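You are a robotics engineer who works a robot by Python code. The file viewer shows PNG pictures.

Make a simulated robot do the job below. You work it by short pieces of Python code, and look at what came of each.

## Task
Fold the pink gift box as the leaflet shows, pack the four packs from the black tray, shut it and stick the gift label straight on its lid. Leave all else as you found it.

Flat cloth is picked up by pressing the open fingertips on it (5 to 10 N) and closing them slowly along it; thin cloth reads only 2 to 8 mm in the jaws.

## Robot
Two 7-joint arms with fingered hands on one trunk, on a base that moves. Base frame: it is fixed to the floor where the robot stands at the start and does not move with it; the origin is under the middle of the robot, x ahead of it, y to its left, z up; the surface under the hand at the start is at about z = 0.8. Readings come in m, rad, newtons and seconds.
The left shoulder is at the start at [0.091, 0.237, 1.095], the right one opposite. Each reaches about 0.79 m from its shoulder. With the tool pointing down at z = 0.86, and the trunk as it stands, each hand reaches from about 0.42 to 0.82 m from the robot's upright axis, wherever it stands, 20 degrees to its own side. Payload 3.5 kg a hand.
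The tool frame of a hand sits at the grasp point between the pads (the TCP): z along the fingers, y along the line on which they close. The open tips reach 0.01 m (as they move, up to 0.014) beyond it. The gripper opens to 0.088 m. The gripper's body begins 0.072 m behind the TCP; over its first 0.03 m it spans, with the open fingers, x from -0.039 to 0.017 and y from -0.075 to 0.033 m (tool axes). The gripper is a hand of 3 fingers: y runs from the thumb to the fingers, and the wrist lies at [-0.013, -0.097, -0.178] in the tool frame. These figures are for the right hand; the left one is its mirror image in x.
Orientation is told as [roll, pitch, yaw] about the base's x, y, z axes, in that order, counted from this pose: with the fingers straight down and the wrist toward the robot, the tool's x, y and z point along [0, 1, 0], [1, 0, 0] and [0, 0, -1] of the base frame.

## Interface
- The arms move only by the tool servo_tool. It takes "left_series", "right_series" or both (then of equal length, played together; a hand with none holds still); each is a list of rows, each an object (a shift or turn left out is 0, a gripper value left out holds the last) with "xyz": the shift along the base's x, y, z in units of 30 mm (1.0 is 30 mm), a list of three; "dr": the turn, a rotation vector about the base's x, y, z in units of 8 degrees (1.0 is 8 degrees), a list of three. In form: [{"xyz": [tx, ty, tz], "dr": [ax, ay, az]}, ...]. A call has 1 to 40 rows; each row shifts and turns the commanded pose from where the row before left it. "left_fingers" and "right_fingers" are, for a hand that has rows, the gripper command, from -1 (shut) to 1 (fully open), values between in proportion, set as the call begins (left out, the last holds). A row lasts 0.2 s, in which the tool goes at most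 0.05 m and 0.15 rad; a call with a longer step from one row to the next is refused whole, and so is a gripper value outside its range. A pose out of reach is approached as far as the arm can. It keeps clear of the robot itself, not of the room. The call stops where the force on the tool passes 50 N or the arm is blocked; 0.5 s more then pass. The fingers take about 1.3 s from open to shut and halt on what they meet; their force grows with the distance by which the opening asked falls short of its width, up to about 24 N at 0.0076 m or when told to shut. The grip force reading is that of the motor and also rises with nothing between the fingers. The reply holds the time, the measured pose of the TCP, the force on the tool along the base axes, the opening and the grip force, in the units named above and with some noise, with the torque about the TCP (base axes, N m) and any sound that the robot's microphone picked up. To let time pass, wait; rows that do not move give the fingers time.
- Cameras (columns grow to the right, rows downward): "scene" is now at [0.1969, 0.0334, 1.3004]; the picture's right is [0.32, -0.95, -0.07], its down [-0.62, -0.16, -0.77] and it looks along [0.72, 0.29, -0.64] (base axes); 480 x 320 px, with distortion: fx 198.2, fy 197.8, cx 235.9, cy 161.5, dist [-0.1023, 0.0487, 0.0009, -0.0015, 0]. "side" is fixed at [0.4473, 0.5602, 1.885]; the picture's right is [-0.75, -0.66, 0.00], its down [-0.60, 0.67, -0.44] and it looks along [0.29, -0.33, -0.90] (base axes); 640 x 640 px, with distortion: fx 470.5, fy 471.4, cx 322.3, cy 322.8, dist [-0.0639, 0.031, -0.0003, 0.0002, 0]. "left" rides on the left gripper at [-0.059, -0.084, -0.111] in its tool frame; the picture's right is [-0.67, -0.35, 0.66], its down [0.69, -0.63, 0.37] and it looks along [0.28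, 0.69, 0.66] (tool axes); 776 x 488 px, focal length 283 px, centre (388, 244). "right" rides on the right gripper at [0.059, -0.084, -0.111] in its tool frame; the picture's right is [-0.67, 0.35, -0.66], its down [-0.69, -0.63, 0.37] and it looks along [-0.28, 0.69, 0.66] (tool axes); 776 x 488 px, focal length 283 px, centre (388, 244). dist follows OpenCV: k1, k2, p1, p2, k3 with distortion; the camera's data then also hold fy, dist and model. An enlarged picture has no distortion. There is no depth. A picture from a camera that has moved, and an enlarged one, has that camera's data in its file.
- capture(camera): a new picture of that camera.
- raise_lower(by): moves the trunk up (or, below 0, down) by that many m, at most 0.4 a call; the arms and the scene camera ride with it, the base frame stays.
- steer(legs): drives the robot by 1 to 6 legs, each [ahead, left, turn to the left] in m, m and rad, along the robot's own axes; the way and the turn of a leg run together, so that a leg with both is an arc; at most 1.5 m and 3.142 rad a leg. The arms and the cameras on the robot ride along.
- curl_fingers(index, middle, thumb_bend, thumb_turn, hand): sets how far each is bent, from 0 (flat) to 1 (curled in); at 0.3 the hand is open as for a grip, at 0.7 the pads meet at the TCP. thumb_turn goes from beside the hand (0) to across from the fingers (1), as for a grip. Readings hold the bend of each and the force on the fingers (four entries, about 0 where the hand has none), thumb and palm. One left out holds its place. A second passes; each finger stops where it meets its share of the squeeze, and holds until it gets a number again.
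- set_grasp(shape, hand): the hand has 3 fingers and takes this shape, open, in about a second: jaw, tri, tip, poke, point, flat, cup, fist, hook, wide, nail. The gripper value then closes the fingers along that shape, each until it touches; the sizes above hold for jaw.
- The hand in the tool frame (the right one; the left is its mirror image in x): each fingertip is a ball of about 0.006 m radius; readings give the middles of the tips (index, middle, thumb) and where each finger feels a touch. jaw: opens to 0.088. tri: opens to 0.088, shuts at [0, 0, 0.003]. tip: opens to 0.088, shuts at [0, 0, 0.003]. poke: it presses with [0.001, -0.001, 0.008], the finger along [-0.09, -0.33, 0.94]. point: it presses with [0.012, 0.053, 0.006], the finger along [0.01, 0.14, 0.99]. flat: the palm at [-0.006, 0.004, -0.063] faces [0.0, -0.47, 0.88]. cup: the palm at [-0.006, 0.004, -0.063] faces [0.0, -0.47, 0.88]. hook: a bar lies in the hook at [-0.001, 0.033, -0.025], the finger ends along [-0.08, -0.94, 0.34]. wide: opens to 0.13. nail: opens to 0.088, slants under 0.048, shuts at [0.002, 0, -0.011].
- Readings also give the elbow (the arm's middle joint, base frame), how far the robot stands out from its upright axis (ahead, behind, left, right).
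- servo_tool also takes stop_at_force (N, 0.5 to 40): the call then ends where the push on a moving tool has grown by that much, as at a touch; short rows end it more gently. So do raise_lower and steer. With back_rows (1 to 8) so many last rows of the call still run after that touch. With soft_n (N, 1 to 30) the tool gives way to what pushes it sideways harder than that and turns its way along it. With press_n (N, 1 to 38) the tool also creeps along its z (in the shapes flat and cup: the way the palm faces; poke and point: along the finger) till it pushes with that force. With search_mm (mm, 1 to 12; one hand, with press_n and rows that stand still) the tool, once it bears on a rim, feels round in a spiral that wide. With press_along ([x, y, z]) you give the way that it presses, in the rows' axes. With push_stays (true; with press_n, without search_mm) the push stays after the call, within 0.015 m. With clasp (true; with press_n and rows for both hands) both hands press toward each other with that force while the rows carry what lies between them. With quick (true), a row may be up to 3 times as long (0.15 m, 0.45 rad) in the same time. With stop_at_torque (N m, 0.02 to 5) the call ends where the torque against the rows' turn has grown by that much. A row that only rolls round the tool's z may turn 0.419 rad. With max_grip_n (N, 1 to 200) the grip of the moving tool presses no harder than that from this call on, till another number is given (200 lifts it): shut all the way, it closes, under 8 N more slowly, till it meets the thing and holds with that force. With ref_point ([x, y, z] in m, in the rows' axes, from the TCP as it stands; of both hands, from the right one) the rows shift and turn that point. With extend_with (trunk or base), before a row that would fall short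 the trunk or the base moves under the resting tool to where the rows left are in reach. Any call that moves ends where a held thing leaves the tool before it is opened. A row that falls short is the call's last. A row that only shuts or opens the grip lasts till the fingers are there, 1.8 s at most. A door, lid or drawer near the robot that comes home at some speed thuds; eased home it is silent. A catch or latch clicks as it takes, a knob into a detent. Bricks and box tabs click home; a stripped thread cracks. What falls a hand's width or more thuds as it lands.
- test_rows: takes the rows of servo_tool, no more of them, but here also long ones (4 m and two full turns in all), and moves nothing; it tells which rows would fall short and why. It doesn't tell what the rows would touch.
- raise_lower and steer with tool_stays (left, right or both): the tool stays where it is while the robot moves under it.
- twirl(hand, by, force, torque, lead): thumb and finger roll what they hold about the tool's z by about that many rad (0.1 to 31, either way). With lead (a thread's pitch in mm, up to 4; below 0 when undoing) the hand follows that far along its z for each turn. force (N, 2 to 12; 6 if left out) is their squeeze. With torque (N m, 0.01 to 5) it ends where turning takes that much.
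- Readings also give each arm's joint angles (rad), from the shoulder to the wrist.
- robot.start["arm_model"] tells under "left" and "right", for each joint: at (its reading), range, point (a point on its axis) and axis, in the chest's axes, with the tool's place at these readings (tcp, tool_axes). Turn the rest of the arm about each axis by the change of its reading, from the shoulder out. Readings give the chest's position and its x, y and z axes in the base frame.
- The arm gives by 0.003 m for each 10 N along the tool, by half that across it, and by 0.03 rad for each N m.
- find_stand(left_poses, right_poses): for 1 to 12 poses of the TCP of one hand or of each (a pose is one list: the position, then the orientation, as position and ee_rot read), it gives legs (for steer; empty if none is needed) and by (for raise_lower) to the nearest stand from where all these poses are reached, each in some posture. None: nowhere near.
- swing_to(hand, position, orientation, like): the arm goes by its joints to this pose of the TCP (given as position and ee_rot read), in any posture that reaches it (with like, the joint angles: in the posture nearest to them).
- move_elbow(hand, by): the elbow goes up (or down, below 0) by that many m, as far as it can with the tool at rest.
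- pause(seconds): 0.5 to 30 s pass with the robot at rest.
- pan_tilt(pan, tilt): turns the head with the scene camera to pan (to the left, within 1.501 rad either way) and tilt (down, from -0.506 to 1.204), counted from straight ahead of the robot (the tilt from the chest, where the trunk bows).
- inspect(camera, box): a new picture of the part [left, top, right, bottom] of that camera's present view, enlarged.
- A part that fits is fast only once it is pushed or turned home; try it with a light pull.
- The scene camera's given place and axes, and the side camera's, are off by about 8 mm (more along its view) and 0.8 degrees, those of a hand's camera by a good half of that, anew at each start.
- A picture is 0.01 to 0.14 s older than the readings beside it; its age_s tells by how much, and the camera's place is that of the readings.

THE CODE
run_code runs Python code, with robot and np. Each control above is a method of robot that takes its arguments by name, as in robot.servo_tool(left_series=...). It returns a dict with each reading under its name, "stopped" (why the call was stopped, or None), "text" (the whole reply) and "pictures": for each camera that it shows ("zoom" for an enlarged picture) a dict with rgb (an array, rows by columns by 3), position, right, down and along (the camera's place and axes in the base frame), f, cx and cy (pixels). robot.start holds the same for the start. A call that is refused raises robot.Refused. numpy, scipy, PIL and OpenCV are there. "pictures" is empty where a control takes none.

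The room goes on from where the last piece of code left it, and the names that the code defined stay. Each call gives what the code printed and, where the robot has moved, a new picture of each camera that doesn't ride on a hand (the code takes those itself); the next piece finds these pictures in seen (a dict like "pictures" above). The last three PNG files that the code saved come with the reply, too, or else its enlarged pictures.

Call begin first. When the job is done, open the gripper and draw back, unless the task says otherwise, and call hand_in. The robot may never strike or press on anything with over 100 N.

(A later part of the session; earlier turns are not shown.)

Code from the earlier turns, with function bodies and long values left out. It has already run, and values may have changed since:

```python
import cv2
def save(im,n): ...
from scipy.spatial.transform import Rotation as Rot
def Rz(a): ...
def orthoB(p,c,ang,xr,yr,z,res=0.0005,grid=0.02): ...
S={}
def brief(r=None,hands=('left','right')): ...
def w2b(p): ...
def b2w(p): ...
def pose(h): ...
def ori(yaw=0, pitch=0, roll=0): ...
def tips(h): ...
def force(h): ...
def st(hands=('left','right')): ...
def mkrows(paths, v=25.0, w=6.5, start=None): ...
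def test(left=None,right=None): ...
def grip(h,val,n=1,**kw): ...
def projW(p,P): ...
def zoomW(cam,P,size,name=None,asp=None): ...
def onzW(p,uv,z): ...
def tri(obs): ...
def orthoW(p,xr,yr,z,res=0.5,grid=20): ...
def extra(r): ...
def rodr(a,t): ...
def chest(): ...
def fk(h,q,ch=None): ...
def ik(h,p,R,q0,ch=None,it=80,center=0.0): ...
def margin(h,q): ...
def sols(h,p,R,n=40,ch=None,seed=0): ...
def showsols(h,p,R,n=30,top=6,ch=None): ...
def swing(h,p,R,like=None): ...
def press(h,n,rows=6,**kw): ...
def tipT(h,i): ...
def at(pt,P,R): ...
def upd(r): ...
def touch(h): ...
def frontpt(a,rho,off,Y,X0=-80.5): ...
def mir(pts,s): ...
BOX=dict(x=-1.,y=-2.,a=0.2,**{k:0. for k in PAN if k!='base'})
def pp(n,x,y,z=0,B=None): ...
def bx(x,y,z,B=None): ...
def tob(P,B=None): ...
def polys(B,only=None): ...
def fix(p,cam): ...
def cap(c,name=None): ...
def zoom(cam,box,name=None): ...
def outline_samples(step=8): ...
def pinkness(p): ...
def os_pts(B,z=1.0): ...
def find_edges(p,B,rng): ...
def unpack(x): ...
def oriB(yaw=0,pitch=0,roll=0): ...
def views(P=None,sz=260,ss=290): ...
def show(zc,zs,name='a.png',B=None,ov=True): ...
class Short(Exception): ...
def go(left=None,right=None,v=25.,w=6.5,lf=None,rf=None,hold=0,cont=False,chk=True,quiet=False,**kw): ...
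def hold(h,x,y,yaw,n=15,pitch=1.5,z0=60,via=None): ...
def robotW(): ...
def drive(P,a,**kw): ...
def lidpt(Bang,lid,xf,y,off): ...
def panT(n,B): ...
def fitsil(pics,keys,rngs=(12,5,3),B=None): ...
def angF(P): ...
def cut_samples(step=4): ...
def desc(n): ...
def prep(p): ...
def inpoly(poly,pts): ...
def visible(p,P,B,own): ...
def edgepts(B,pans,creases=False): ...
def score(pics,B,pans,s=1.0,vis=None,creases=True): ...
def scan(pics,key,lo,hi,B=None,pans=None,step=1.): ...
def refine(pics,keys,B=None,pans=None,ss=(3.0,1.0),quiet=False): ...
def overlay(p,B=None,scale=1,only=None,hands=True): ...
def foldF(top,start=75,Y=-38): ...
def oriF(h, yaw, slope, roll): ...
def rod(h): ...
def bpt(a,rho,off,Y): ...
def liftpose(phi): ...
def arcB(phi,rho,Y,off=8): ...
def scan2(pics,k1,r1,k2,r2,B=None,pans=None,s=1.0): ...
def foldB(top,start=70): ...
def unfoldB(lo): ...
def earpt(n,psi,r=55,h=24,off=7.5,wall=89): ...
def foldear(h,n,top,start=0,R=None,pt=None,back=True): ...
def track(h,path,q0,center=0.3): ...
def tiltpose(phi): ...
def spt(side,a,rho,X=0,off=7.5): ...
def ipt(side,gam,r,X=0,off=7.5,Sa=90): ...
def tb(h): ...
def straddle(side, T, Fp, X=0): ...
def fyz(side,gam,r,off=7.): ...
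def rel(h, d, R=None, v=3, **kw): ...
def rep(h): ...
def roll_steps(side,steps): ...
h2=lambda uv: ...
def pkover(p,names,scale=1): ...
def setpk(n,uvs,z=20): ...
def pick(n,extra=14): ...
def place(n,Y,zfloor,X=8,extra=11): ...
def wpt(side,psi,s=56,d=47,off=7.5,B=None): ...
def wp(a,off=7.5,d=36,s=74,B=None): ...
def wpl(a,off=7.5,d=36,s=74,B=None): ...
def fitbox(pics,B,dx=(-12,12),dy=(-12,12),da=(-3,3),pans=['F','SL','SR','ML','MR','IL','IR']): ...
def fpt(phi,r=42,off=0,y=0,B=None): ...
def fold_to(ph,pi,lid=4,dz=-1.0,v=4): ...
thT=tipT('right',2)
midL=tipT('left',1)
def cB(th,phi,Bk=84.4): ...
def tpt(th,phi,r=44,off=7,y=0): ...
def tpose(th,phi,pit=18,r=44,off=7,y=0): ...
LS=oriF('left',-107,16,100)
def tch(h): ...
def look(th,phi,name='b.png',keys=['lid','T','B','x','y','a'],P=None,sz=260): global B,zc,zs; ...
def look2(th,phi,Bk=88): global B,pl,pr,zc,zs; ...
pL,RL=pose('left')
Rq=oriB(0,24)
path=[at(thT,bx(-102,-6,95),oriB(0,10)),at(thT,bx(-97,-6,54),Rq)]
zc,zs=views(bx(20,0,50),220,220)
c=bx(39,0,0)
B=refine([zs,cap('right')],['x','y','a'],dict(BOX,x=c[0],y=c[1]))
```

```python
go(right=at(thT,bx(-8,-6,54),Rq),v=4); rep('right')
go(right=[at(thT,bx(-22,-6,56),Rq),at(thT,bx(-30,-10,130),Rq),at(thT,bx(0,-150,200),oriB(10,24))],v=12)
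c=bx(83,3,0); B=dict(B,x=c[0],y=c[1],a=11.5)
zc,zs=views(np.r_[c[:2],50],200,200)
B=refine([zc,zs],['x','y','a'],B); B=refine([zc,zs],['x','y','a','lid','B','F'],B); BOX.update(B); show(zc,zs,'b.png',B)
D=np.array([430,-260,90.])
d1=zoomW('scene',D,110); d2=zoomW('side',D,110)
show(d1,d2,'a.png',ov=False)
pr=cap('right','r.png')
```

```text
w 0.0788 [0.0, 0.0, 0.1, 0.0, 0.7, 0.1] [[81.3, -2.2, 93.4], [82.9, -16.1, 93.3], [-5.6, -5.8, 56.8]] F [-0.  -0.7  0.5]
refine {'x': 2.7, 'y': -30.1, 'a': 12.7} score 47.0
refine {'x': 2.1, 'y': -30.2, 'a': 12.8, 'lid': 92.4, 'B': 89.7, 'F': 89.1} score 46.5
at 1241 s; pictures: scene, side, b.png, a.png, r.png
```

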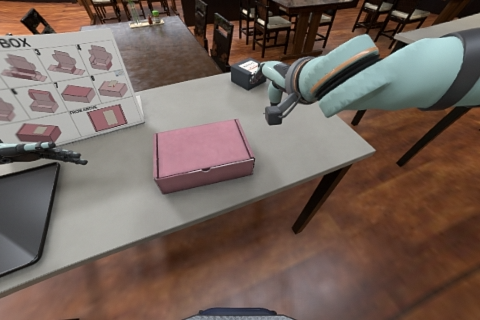

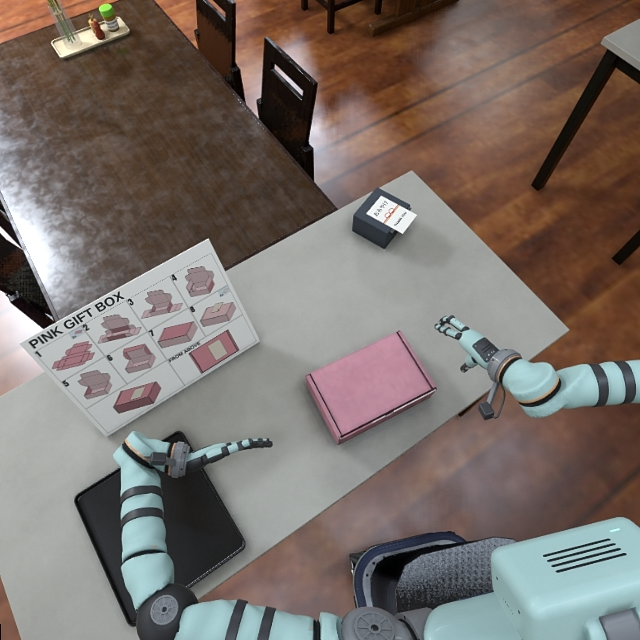

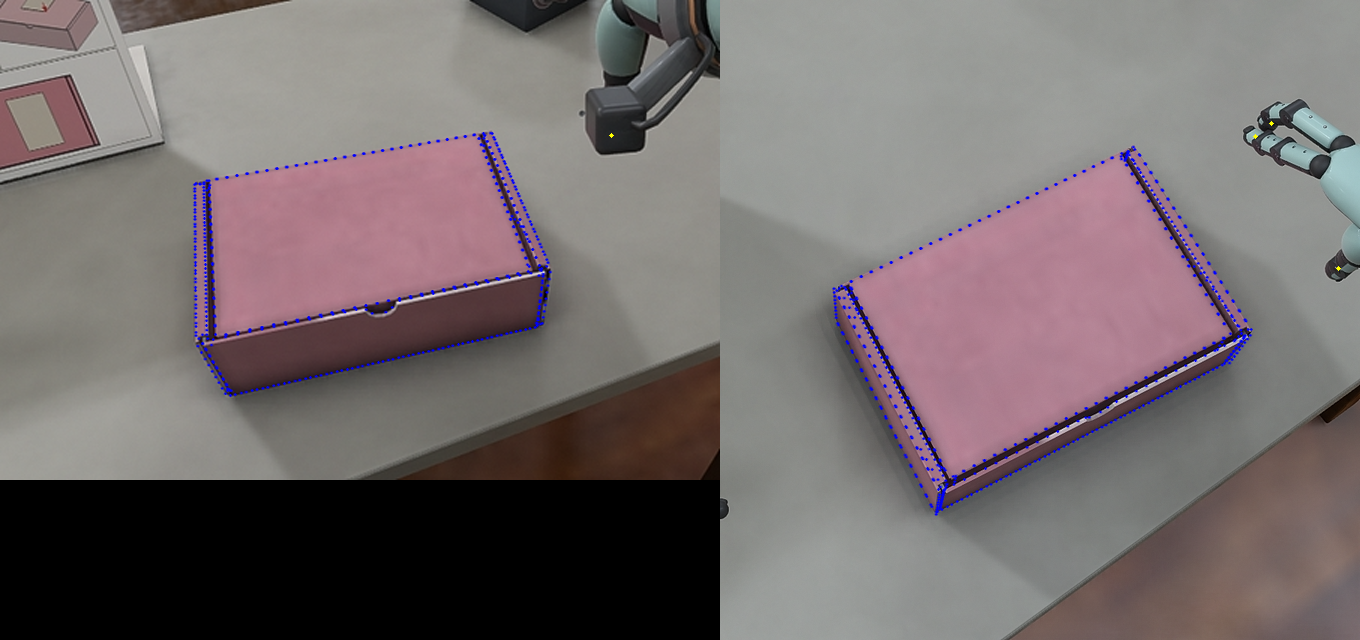

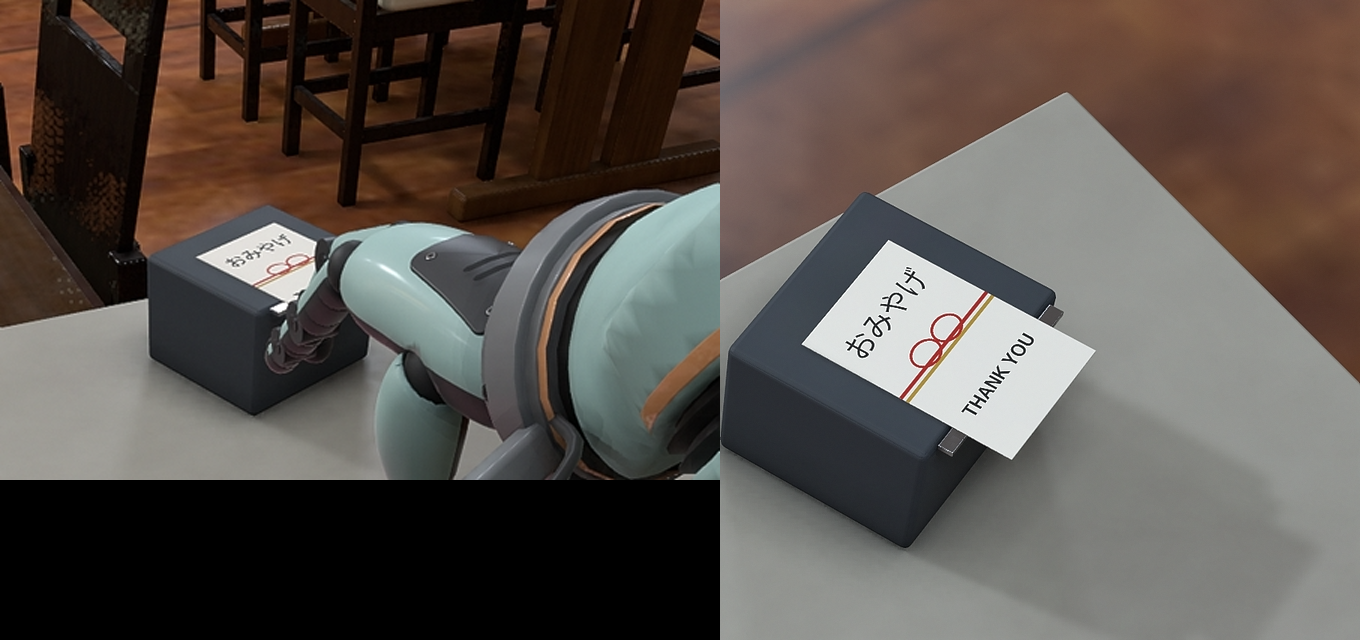

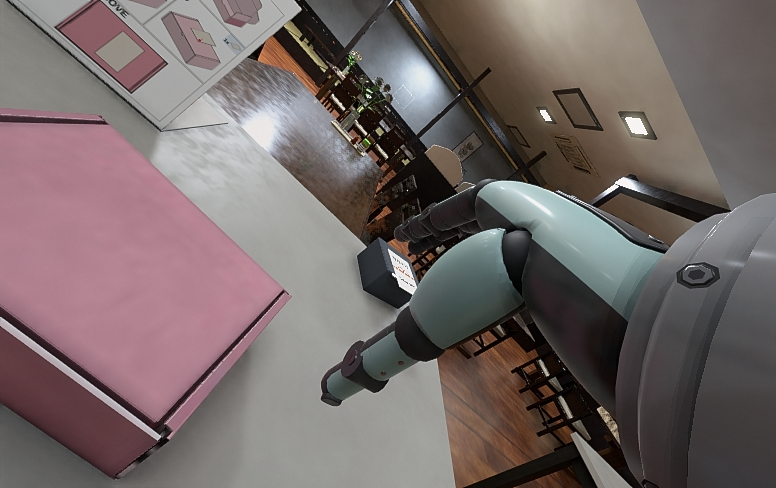

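```python
go(right=at(thT,bx(-60,-300,170),oriB(20,24)),v=20)
D=np.array([445,-215,90.])
d1=zoomW('scene',D,75); d2=zoomW('side',D,90)
save(cv2.resize(d1['rgb'],None,fx=2,fy=2,interpolation=cv2.INTER_CUBIC),'d1.png'); save(cv2.resize(d2['rgb'],None,fx=1.5,fy=1.5,interpolation=cv2.INTER_CUBIC),'d2.png')
def quad(p,thr=170):
    g=p['rgb'].min(axis=2); m=(g>thr).astype(np.uint8)
    m=cv2.morphologyEx(m,cv2.MORPH_CLOSE,np.ones((7,7),np.uint8))
    cs,_=cv2.findContours(m,cv2.RETR_EXTERNAL,cv2.CHAIN_APPROX_NONE)
    c=cv2.convexHull(np.vstack([c for c in cs if cv2.contourArea(c)>800]))
    for e in (2,3,4,6,8,12):
        a=cv2.approxPolyDP(c,e,True)
        if len(a)<=4: break
    return a[:,0,:]
print(quad(d1),quad(d2,185))
```

```text
[[147 180]
 [223 147]
 [327 178]
 [344 202]
 [267 241]
 [220 231]] [[255 228]
 [508 362]
 [406 495]
 [150 355]]
at 1243 s; pictures: scene, side, d1.png, d2.png
```

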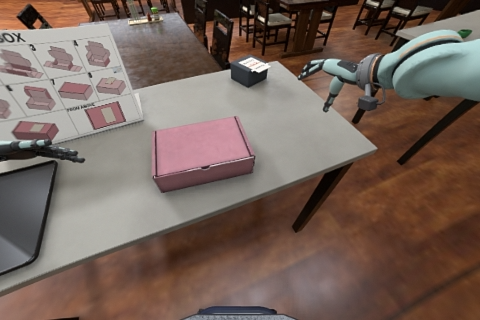

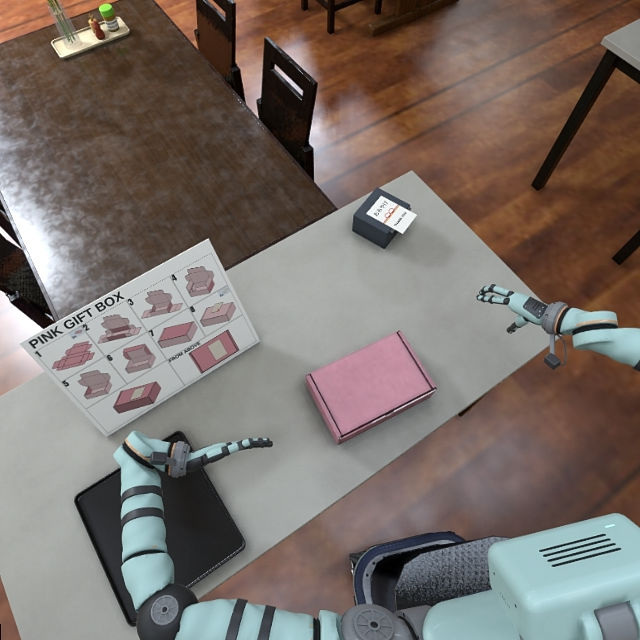

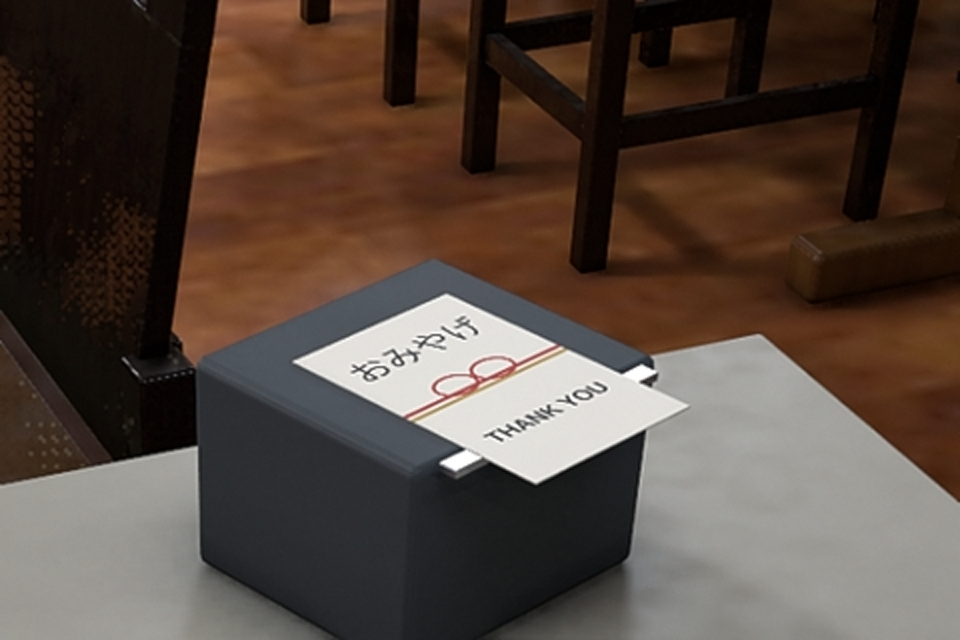

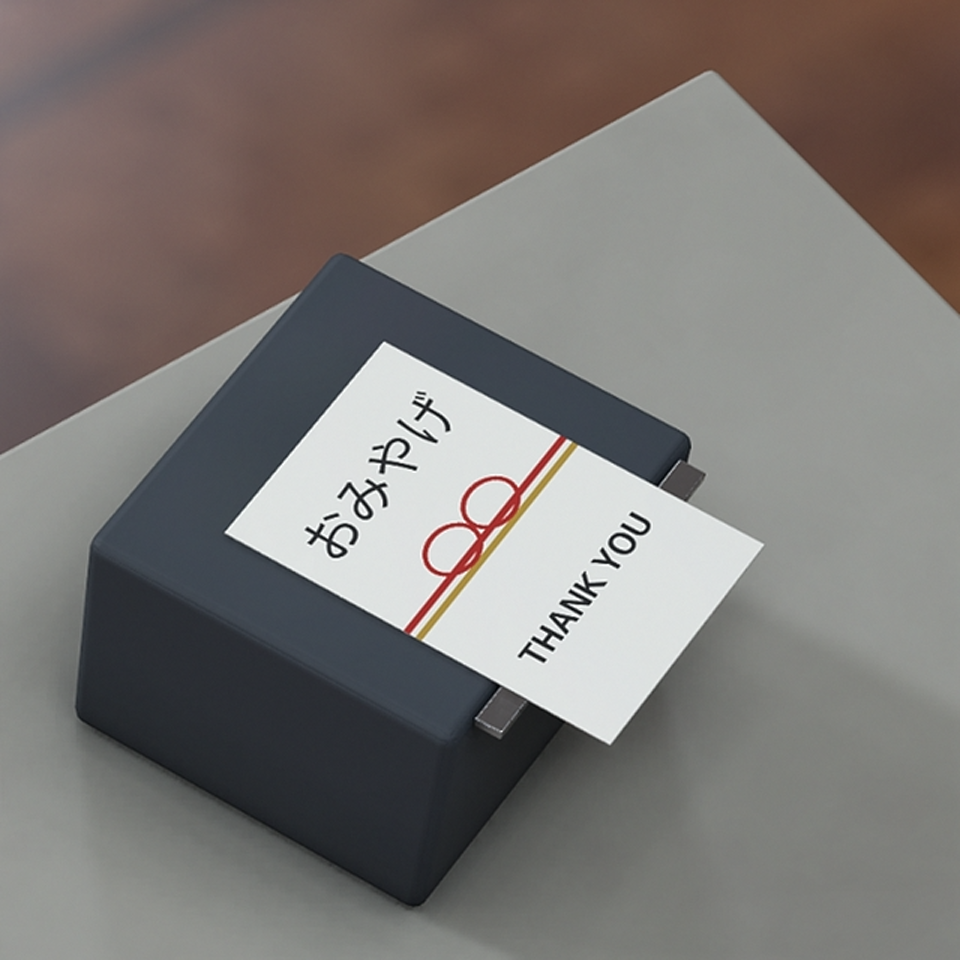

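```python
def s1(u,v): return ((u+.5)/2-.5,(v+.5)/2-.5)
def s2(u,v): return ((u+.5)/1.5-.5,(v+.5)/1.5-.5)
pts={'farL':((292,360),(224,533)),'farR':((447,293),(384,341)),'nearR':((690,406),(764,545)),'nearL':((535,484),(610,744)),
     'barL':((452,470),(499,735)),'barR':((658,372),(705,474)),'botFarL':((202,560),(78,718))}
LP={}
for k,(a,b) in pts.items():
    LP[k],e=tri([(d1,s1(*a)),(d2,s2(*b))]); print(k,LP[k].round(1),e)
Lc=np.mean([LP[k] for k in ('farL','farR','nearL','nearR')],axis=0)
u=(LP['farL']+LP['farR']-LP['nearL']-LP['nearR'])/2; v=(LP['farL']+LP['nearL']-LP['farR']-LP['nearR'])/2
print('centre',Lc,'len',np.linalg.norm(u),'wid',np.linalg.norm(v),'ang',np.degrees(np.arctan2(u[1],u[0])),np.degrees(np.arctan2(v[1],v[0]))-90)
uu=u/np.linalg.norm(u)
for k in LP: print(k,round((LP[k]-Lc)@uu,1))
print(tob(Lc))
```

```text
farL [ 458.7 -153.8   75.7] [0.2 0.2]
farR [ 509.4 -212.2   75.3] [0.1 0.1]
nearR [ 422.7 -286.5   75. ] [0. 0.]
nearL [ 372.9 -228.6   74.5] [0.2 0.2]
barL [ 381.8 -202.4   75.1] [0.2 0.2]
barR [ 448.3 -279.5   74.5] [0. 0.]
botFarL [ 465.3 -121.9    0.6] [0. 0.]
centre [ 440.921 -220.28    75.134] len 114.00583137537458 wid 76.81765971938029 ang 40.84384921517524 40.830153222388276
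farL 56.9
farR 57.1
nearR -57.1
nearL -56.9
barL -33.0
barR -33.1
botFarL 82.3
[ 385.815 -282.584   75.134]
at 1243 s; pictures: none, as the robot has not moved
```

```python
zl1=zoom('side',[180,315,250,385],'leaf1.png')
zl2=zoom('scene',[75,90,135,140],'leaf2.png')
zl3=zoom('side',[180,285,250,355],'leaf3.png')
```

```text
at 1243 s; pictures: leaf1.png, leaf2.png, leaf3.png
```

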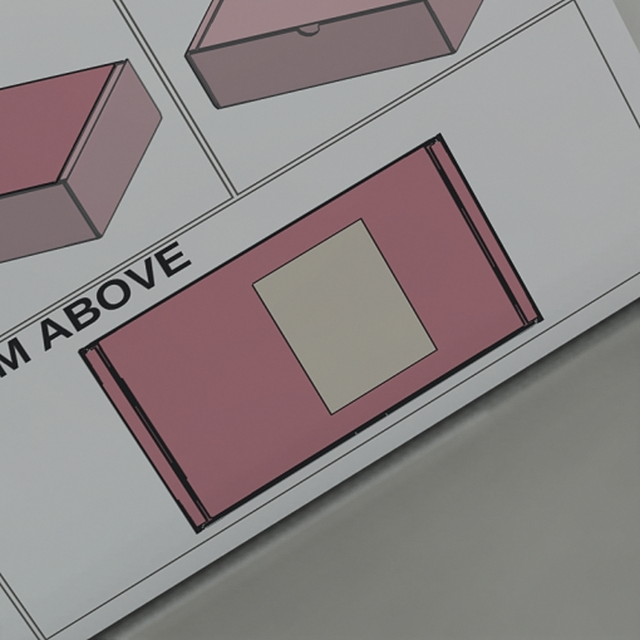

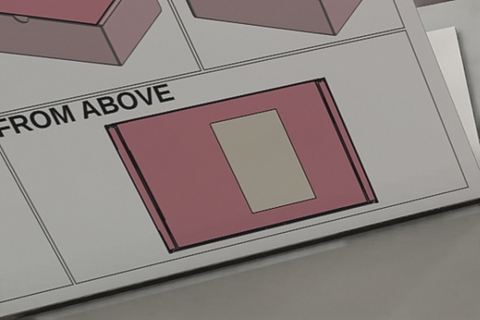

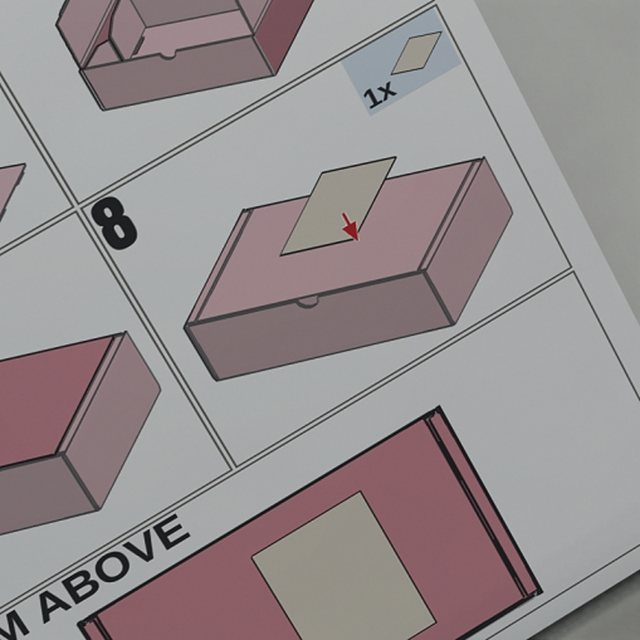

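```python
dst=np.float32([[80.5,124.5],[80.5,-124.5],[-80.5,-124.5],[-80.5,124.5]])
for box,lab in (([(79,351),(441,134),(543,320),(196,532)],[(252,286),(361,219),(437,350),(332,414)]),
                ([(105,125.5),(324.5,78.5),(378,202.5),(169,252.5)],[(210,123.5),(275.5,109.5),(315,198.5),(252,213)])):
    H=cv2.getPerspectiveTransform(np.float32(box),dst)
    L=cv2.perspectiveTransform(np.float32([lab]),H)[0]; print(L.round(1).tolist(),L.mean(0).round(1))
# palm-up grip for the label
LA_=40.84
def oriU(yaw,down): # W yaw; tool z points along yaw, sloping down; thumb on top
    z=np.array([np.cos(np.radians(yaw))*np.cos(np.radians(down)),np.sin(np.radians(yaw))*np.cos(np.radians(down)),-np.sin(np.radians(down))])
    x=np.array([np.sin(np.radians(yaw)),-np.cos(np.radians(yaw)),0]); y=np.cross(z,x)
    return np.c_[x,y,z]
Ru=oriU(LA_,0); print(Ru.round(2))
Pg=Lc-uu*47; print(Pg,'wrist',Pg+Ru@[-13,-97,-178],'cam',Pg+Ru@[59,-84,-111])
ps=cap('side')
for uv in ((413,171),(569,329)): print(onzW(ps,uv,0).round())
print(robotW())
showsols('right',Pg-uu*200,Ru); showsols('right',bx(-47,-22,105),oriU(BOX['a'],18))
```

```text
[[56.29999923706055, 18.299999237060547], [57.20000076293945, -57.79999923706055], [-57.29999923706055, -58.29999923706055], [-57.29999923706055, 16.899999618530273]] [ -0.3 -20.2]
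[[57.400001525878906, 17.799999237060547], [57.099998474121094, -57.400001525878906], [-57.599998474121094, -56.79999923706055], [-57.099998474121094, 18.0]] [ -0.  -19.6]
[[ 0.65  0.    0.76]
 [-0.76 -0.    0.65]
 [ 0.   -1.   -0.  ]]
[ 405.366 -251.018   74.817] wrist [ 262.201 -357.586  171.817] cam [ 359.973 -368.242  158.817]
[ 641. -365.    0.]
[  36. -584.    0.]
(array([-573.817, -105.111]), np.float64(-2.9984820064250215))
   right [ 2.17  0.5  -1.76  1.85  1.51 -1.26 -1.05] m 0.67 elbow [-193. -337.  380.]
   right [ 1.88  0.51 -1.45  1.85  1.49 -1.62 -1.08] m 0.66 elbow [-176. -364.  301.]
   right [ 1.3   0.21 -0.83  1.83  1.36 -2.35 -1.21] m 0.51 elbow [-213. -334.  121.]
   right [ 2.03  0.52 -1.61  1.85 -2.46  1.44  1.25] m 0.40 elbow [-183. -353.  344.]
   right [ 1.15  0.05 -0.66  1.82  2.39  2.52 -0.17] m 0.35 elbow [-245. -300.   79.]
   right [ 0.98 -0.22 -0.46  1.81  1.99  2.56 -0.56] m 0.18 elbow [-299. -240.   46.]
at 1243 s; pictures: none, as the robot has not moved
```

```python
print({k:S[k] for k in S if 'stand' in k or 'chest' in k or 'robot' in k})
upd(robot.set_grasp(shape='jaw',hand='left'))
pl_,Rl_=pose('left'); print(tob(pl_))
go(left=(bx(-110,230,260),oriB(-70,25)),v=20)
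print(S['left_joint angles'],S['right_joint angles'], tob(pose('right')[0]))
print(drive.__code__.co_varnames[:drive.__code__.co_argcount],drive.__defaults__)
for h in ('left','right'): print(h,b2w(S[h+'_elbow']).round())
```

```text
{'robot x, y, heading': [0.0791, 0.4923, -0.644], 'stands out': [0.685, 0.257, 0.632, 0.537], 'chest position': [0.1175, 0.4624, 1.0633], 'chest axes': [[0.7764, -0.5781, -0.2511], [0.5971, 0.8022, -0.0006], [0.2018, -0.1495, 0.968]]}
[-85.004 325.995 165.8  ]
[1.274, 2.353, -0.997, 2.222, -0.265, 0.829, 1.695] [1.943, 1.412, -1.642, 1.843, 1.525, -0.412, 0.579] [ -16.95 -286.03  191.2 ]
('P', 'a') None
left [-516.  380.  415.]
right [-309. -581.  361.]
at 1248 s; pictures: scene, side
```

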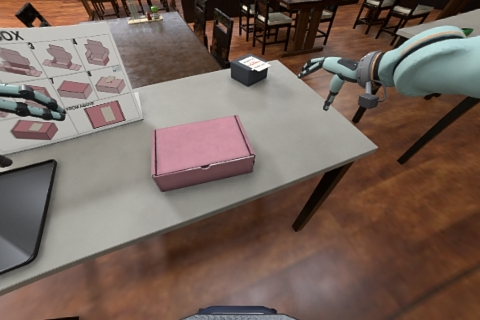

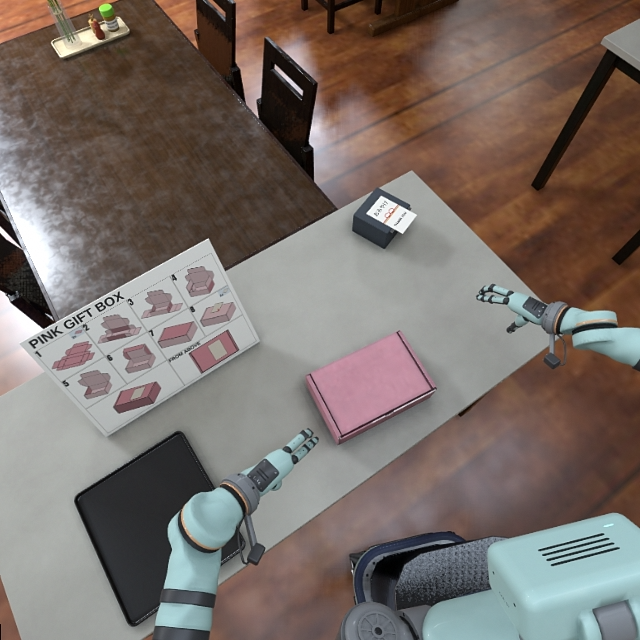

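```python
drive(np.array([-399,-343.5,0]),20)
print(S['stands out'],S['chest position'],b2w(S['chest position']).round())
print(pose('right')[0].round(),pose('left')[0].round())
for d in (0,80): 
    print(d); showsols('right',Pg-uu*d,Ru)
print('above'); showsols('right',Pg-uu*130+[0,0,170],Ru)
```

```text
robot (array([-401.767, -349.493]), np.float64(20.320900255399486)) None
[0.685, 0.242, 0.56, 0.538] [0.138, 0.1798, 1.0614] [-351. -332.  261.]
[ 256. -293.  191.] [-123.   68.  260.]
0
   right [ 1.75  0.91 -1.8   1.22 -2.09  0.34  0.76] m 0.77 elbow [  88. -556.  285.]
   right [ 1.52  0.91 -1.36  1.22 -2.2   0.57  0.45] m 0.66 elbow [  85. -575.  235.]
   right [ 1.56  0.92 -1.44  1.22  1.24 -0.53 -2.37] m 0.64 elbow [  86. -573.  245.]
   right [ 1.88  0.87 -2.05  1.22  1.12 -0.21 -1.99] m 0.52 elbow [  87. -538.  311.]
   right [ 1.32  0.83 -0.97  1.21 -2.36  0.77  0.21] m 0.50 elbow [  76. -576.  186.]
   right [ 1.22  0.75 -0.72  1.21  1.12 -0.9  -2.62] m 0.38 elbow [  67. -567.  154.]
80
   right [ 1.33  1.14 -1.2   1.64  1.   -0.7  -2.14] m 0.86 elbow [  61. -654.  228.]
   right [ 1.76  1.16 -1.84  1.64  0.74 -0.44 -1.69] m 0.73 elbow [  72. -626.  308.]
   right [ 1.1   1.03 -0.83  1.63  1.06 -0.89 -2.32] m 0.68 elbow [  49. -653.  173.]
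   right [ 0.92  0.83 -0.47  1.62  1.05 -1.11 -2.5 ] m 0.50 elbow [  30. -632.  110.]
   right [ 1.99  1.08 -2.18  1.63  0.37 -0.34 -1.18] m 0.38 elbow [  72. -596.  348.]
   right [ 1.39  1.16 -1.29  1.64 -2.5   0.66  0.71] m 0.37 elbow [  63. -652.  240.]
above
   right [ 1.05  0.73 -0.03  1.85  1.42 -1.9  -2.31] m 0.67 elbow [  50. -598.  128.]
   right [ 1.36  1.33 -0.77  1.87  1.5  -1.17 -2.22] m 0.65 elbow [  42. -694.  274.]
   right [ 1.68  1.44 -1.23  1.88 -2.14  0.93  0.45] m 0.63 elbow [  32. -697.  331.]
   right [ 2.27  1.43 -1.99  1.88  1.45 -0.6  -2.15] m 0.57 elbow [  14. -679.  405.]
   right [ 1.33  1.31 -0.73  1.86 -2.3   1.2   0.26] m 0.56 elbow [  43. -693.  268.]
   right [ 1.21  0.08  0.53  1.86  2.36  2.45 -1.36] m 0.41 elbow [  14. -420.   97.]
at 1251 s; pictures: scene, side
```

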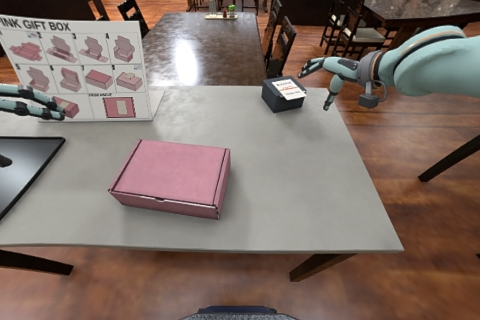

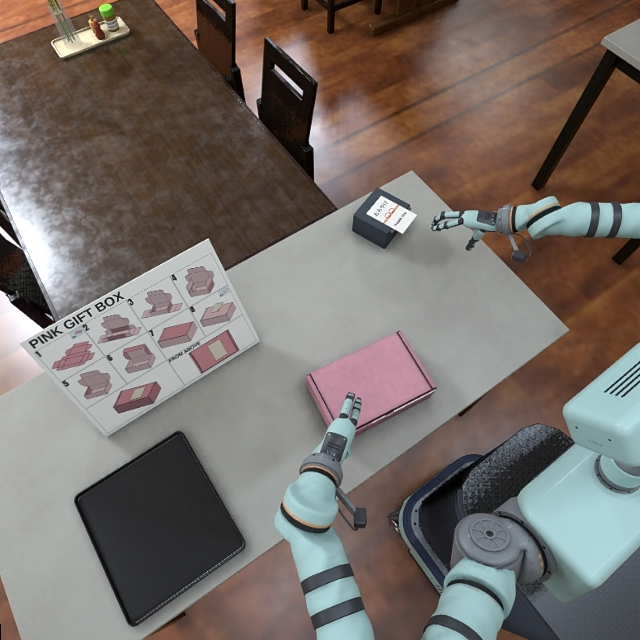

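```python
wT=np.array([-13,-97,-178.])
p0,R0_=pose('right'); w0=p0+R0_@wT
p1=Pg-uu*130+[0,0,110]; w1=p1+Ru@wT
axT=np.array([0,97,178.])/np.hypot(97,178)
best=None
for sg in (1,-1):
    Rm=R0_@rodr(axT,sg*np.pi)
    dR=Rot.from_matrix(Ru@Rm.T).as_rotvec()
    path=[]
    for s in np.linspace(0,1,9)[1:]:
        R=Rot.from_rotvec(dR*s).as_matrix()@R0_@rodr(axT,sg*np.pi*s)
        w=w0+(w1-w0)*s; path.append((w-R@wT,R))
    tr=track('right',[pose('right')]+path,S['right_joint angles'])
    print(sg,np.degrees(np.linalg.norm(dR)).round(),[ (q.round(1).tolist(),ok) for q,ok,m in tr][::2], min(m for q,ok,m in tr), min(p[2] for p,R in path))
    if tr[-1][0][6]<-1 and all(ok for q,ok,m in tr): best=path
print(best is not None)
if best: 
    go(right=best,v=25,w=7); print(S['right_joint angles'])
    grip('right',-1); upd(robot.pause(seconds=0.5)); print([tipT('right',i).round(1) for i in range(3)])
    grip('right',-0.45); print([tipT('right',i).round(1) for i in range(3)], S['right_opening'] if 'right_opening' in S else None)
    pr=cap('right','r.png')
```

```text
1 18.0 [([1.9, 1.4, -1.5, 1.8, 1.5, -0.4, 0.6], True), ([1.7, 1.4, -1.4, 1.8, 1.2, -0.6, 1.7], True), ([1.4, 1.4, -1.0, 1.9, 1.2, -0.9, 2.5], True), ([1.1, -0.0, 0.6, 1.9, 0.9, -2.2, 2.6], True), ([2.1, -0.4, 1.9, 1.9, -0.1, -1.8, 2.2], True)] 0.030195323628596837 183.93874905405556
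-1 18.0 [([1.9, 1.4, -1.5, 1.8, 1.5, -0.4, 0.6], True), ([1.8, 1.4, -1.4, 1.9, 1.6, -0.5, -0.3], True), ([1.7, 1.4, -1.4, 1.9, 1.6, -0.6, -1.0], True), ([1.7, 1.4, -1.4, 1.9, 1.5, -0.7, -1.6], True), ([1.7, 1.4, -1.4, 1.9, 1.3, -0.8, -2.1], True)] 0.6055199502304163 175.93926728446382
True
[1.93, 1.435, -1.73, 1.92, 1.199, -0.634, -2.004]
[array([ 4.3, 28.9,  4. ]), array([-8.5,  2.1,  4. ]), array([-0.3, -3.1,  2.8])]
[array([ 5.6, 18.3,  3.8]), array([-8.7, 18.5,  3.3]), array([  0.4, -18. ,   2.7])] None
at 1266 s; pictures: scene, side, r.png
```

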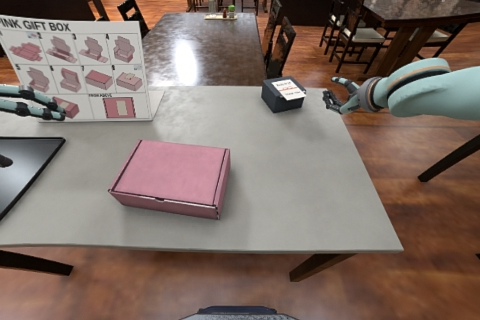

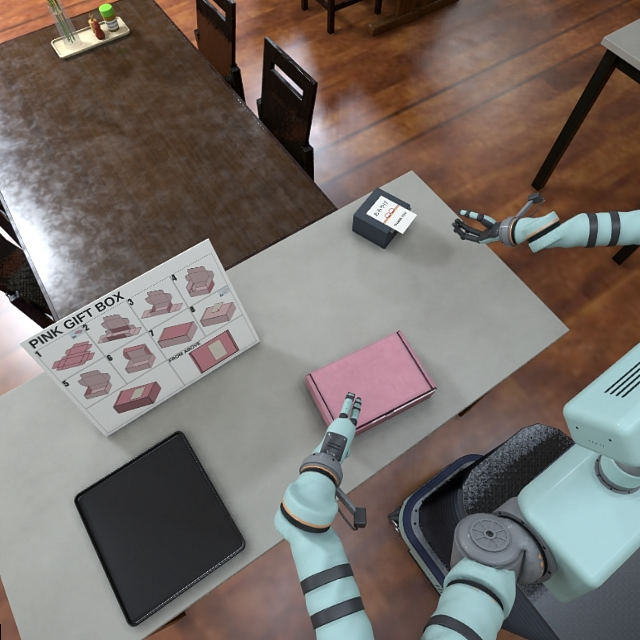

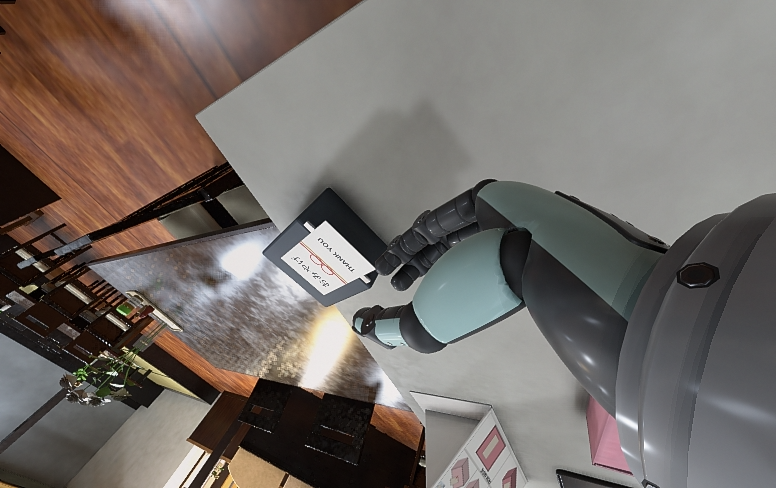

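```python
for k in range(2):
    grip('right',-1); upd(robot.pause(seconds=0.8)); print([tipT('right',i).round(1) for i in range(3)]); rep('right')
    grip('right',-0.55); upd(robot.pause(seconds=0.5)); print([tipT('right',i).round(1) for i in range(3)])
Pa=Pg-uu*45
go(right=[(Pg-uu*70+[0,0,30],Ru),(Pa,Ru)],v=12)
print(tips('right')); print(force('right'))
pr=cap('right'); im=pr['rgb'].copy()
for k in ('farL','farR','nearL','nearR','barL','barR'):
    u=np.ravel(projW(pr,LP[k])); cv2.circle(im,(int(round(u[0])),int(round(u[1]))),2,(255,0,0),-1)
save(im,'r.png')
d1=zoomW('scene',Pg,100); d2=zoomW('side',Pg,110); show(d1,d2,'a.png',ov=False)
```

```text
[array([ 5.9, -1.8,  1.5]), array([-8.7,  0.7,  2.3]), array([-1.9,  0. ,  0.4])]
w 0.0 [0.0, 0.0, 0.0, 0.1, 0.1, 0.1] [[233.9, -370.0, 186.6], [227.7, -356.8, 184.1], [229.3, -363.7, 184.8]] F [-0.1 -0.8 -0.2]
[array([ 6.2, 16.2,  2.6]), array([-8.6, 15.9,  2.8]), array([  0.6, -16.6,   2.6])]
[array([ 4.9, -1.3,  2.1]), array([-9. ,  3.9,  3.1]), array([-1.9,  0.8,  1.1])]
w 0.0001 [0.0, 0.1, 0.0, 0.0, 0.0, 0.0] [[234.0, -368.9, 186.1], [228.3, -356.1, 180.9], [229.9, -363.3, 184.0]] F [ 0.3 -0.3 -0.8]
[array([ 4.4, 16. ,  3.2]), array([-9.2, 15.7,  3.7]), array([ -0.4, -17.7,   2.2])]
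[[ 375.688 -282.047   58.392]
 [ 367.138 -271.46    58.716]
 [ 371.826 -279.125   92.1  ]]
[-0.275 -0.667  0.   ]
at 1277 s; pictures: scene, side, r.png, a.png
```

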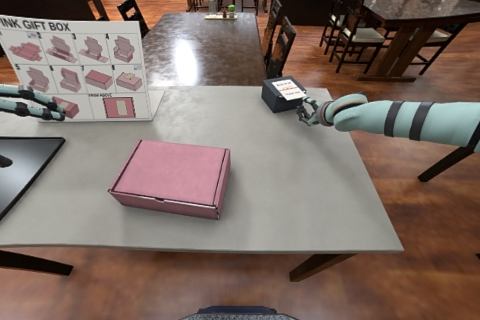

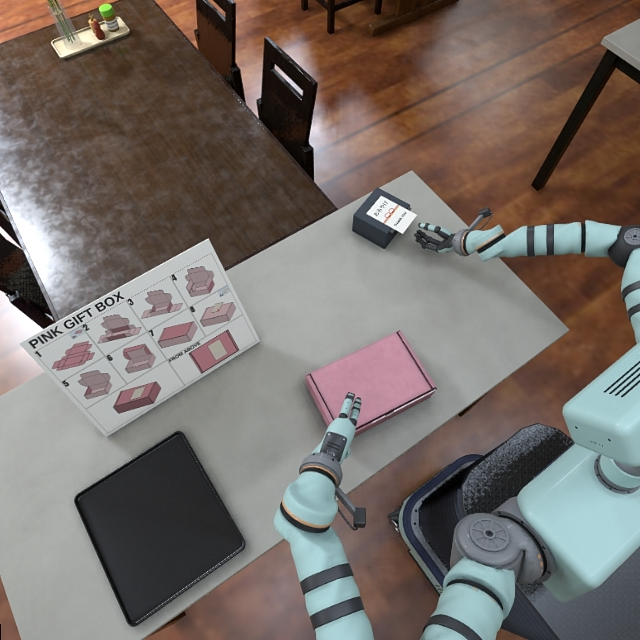

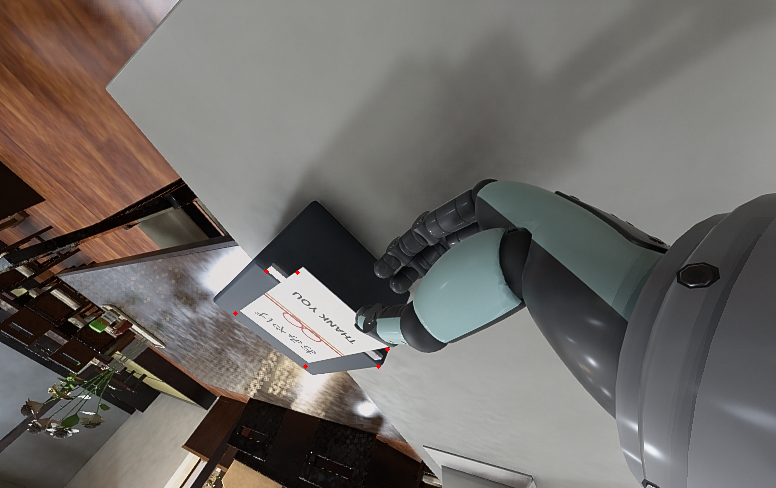

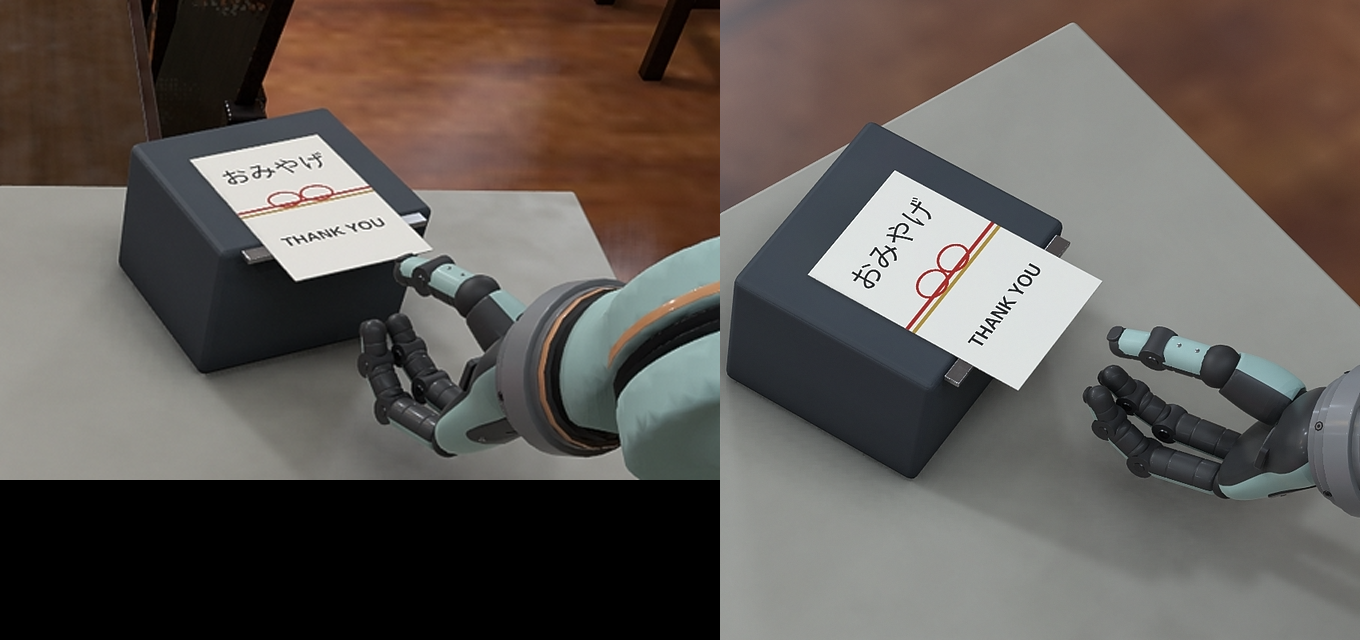

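```python
Pp=Pg+Ru@np.array([1.5,0,-0.5])
go(right=(Pp,Ru),v=5); print(tips('right').round(1),force('right'))
upd(robot.servo_tool(right_series=[{'xyz':[0,0,0]}],max_grip_n=14))
grip('right',-1); upd(robot.pause(seconds=1.0))
print(tips('right').round(1),force('right'),touch('right')); rep('right'); print([tipT('right',i).round(1) for i in range(3)])
pr=cap('right','r.png')
d1=zoomW('scene',Pg,100); d2=zoomW('side',Pg,110); show(d1,d2,'a.png',ov=False)
```

```text
[[ 412.1 -254.1   59.5]
 [ 403.6 -243.4   59.7]
 [ 408.2 -250.8   93.2]] [-0.001  0.361 -0.1  ]
[[ 413.7 -257.2   73.8]
 [ 403.8 -245.    73.2]
 [ 409.8 -250.9   81.2]] [-0.362  0.359 -0.7  ] [[414.1, -256.2, 77.9], [403.8, -244.0, 77.6], [408.9, -250.5, 78.3]]
w 0.0 [9.4, 4.4, 0.0, 0.1, 14.3, 0.0] [[351.1, -312.6, 73.8], [344.1, -298.4, 73.2], [348.7, -305.6, 81.2]] F [-0.3  0.4 -0.7]
[array([8.3, 1.5, 2.5]), array([-7.5,  2. ,  2.9]), array([ 1. , -5.9,  3.6])]
at 1283 s; pictures: scene, side, r.png, a.png
```

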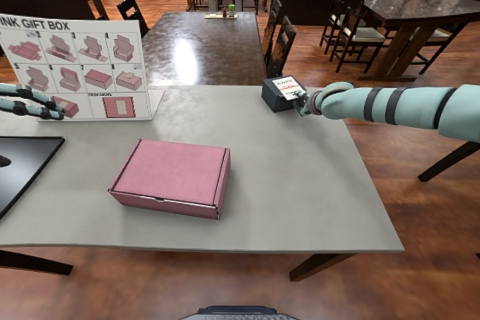

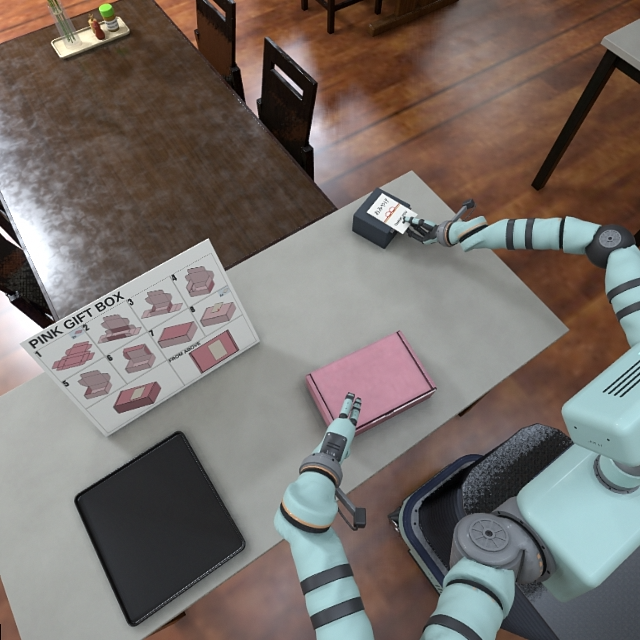

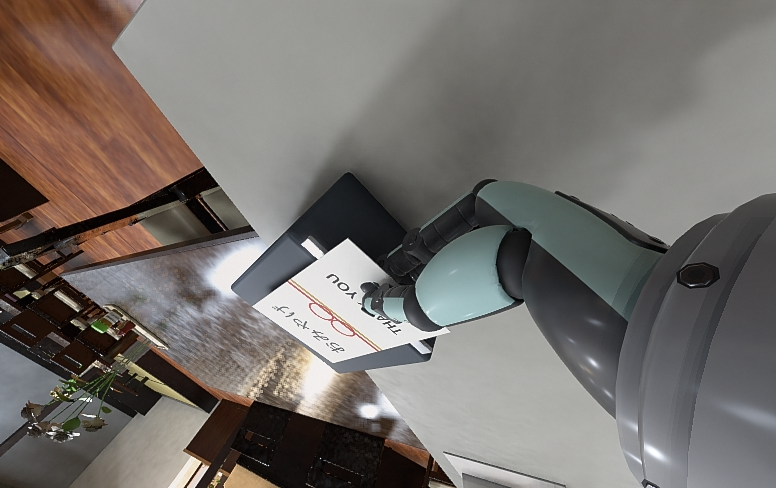

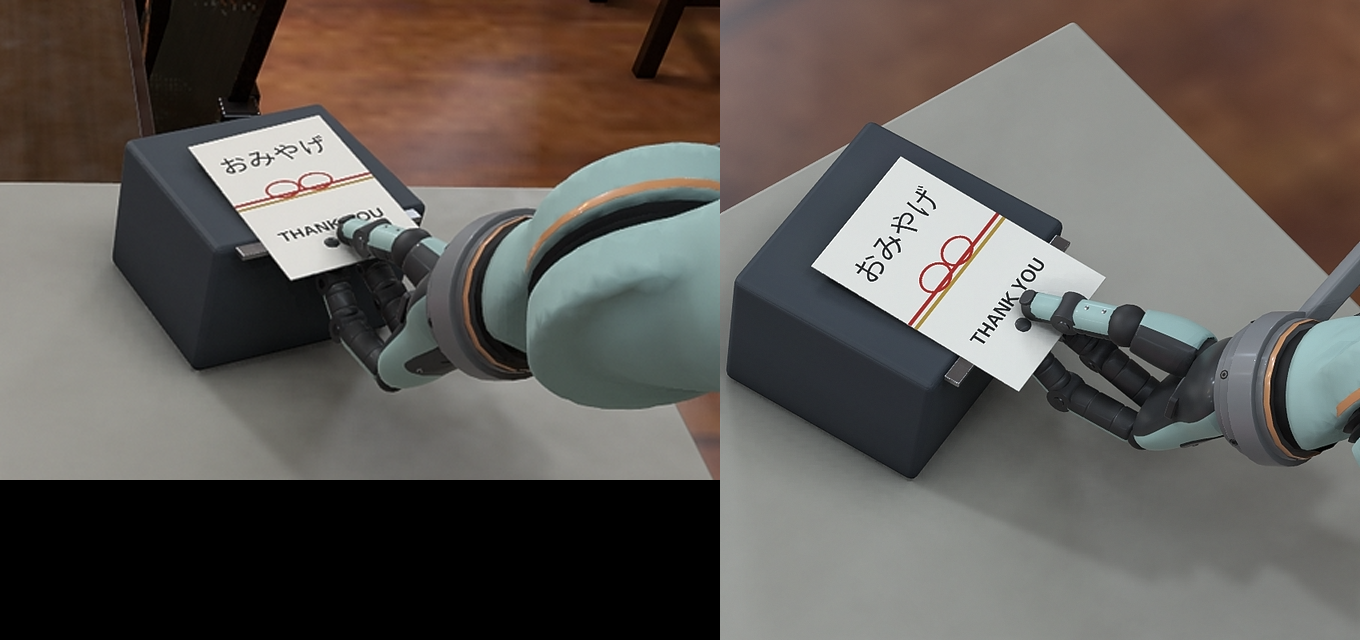

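```python
go(right=[(Pp+[0,0,20]-uu*8,Ru),(Pp+[0,0,70]-uu*70,Ru)],v=6)
rep('right'); print([tipT('right',i).round(1) for i in range(3)])
p,R=pose('right'); Lq=p+uu*47
d1=zoomW('scene',Lq,100); d2=zoomW('side',Lq,110); show(d1,d2,'a.png',ov=False)
pr=cap('right','r.png')
```

```text
w 0.0 [9.6, 4.8, 0.1, 0.1, 14.5, 0.0] [[286.7, -341.7, 141.8], [280.0, -330.4, 140.6], [284.6, -337.6, 148.5]] F [-0.3 -0.   0.3]
[array([5.6, 0.8, 3.5]), array([-7.5,  2. ,  2.9]), array([ 1. , -5.9,  3.6])]
at 1287 s; pictures: scene, side, a.png, r.png
```

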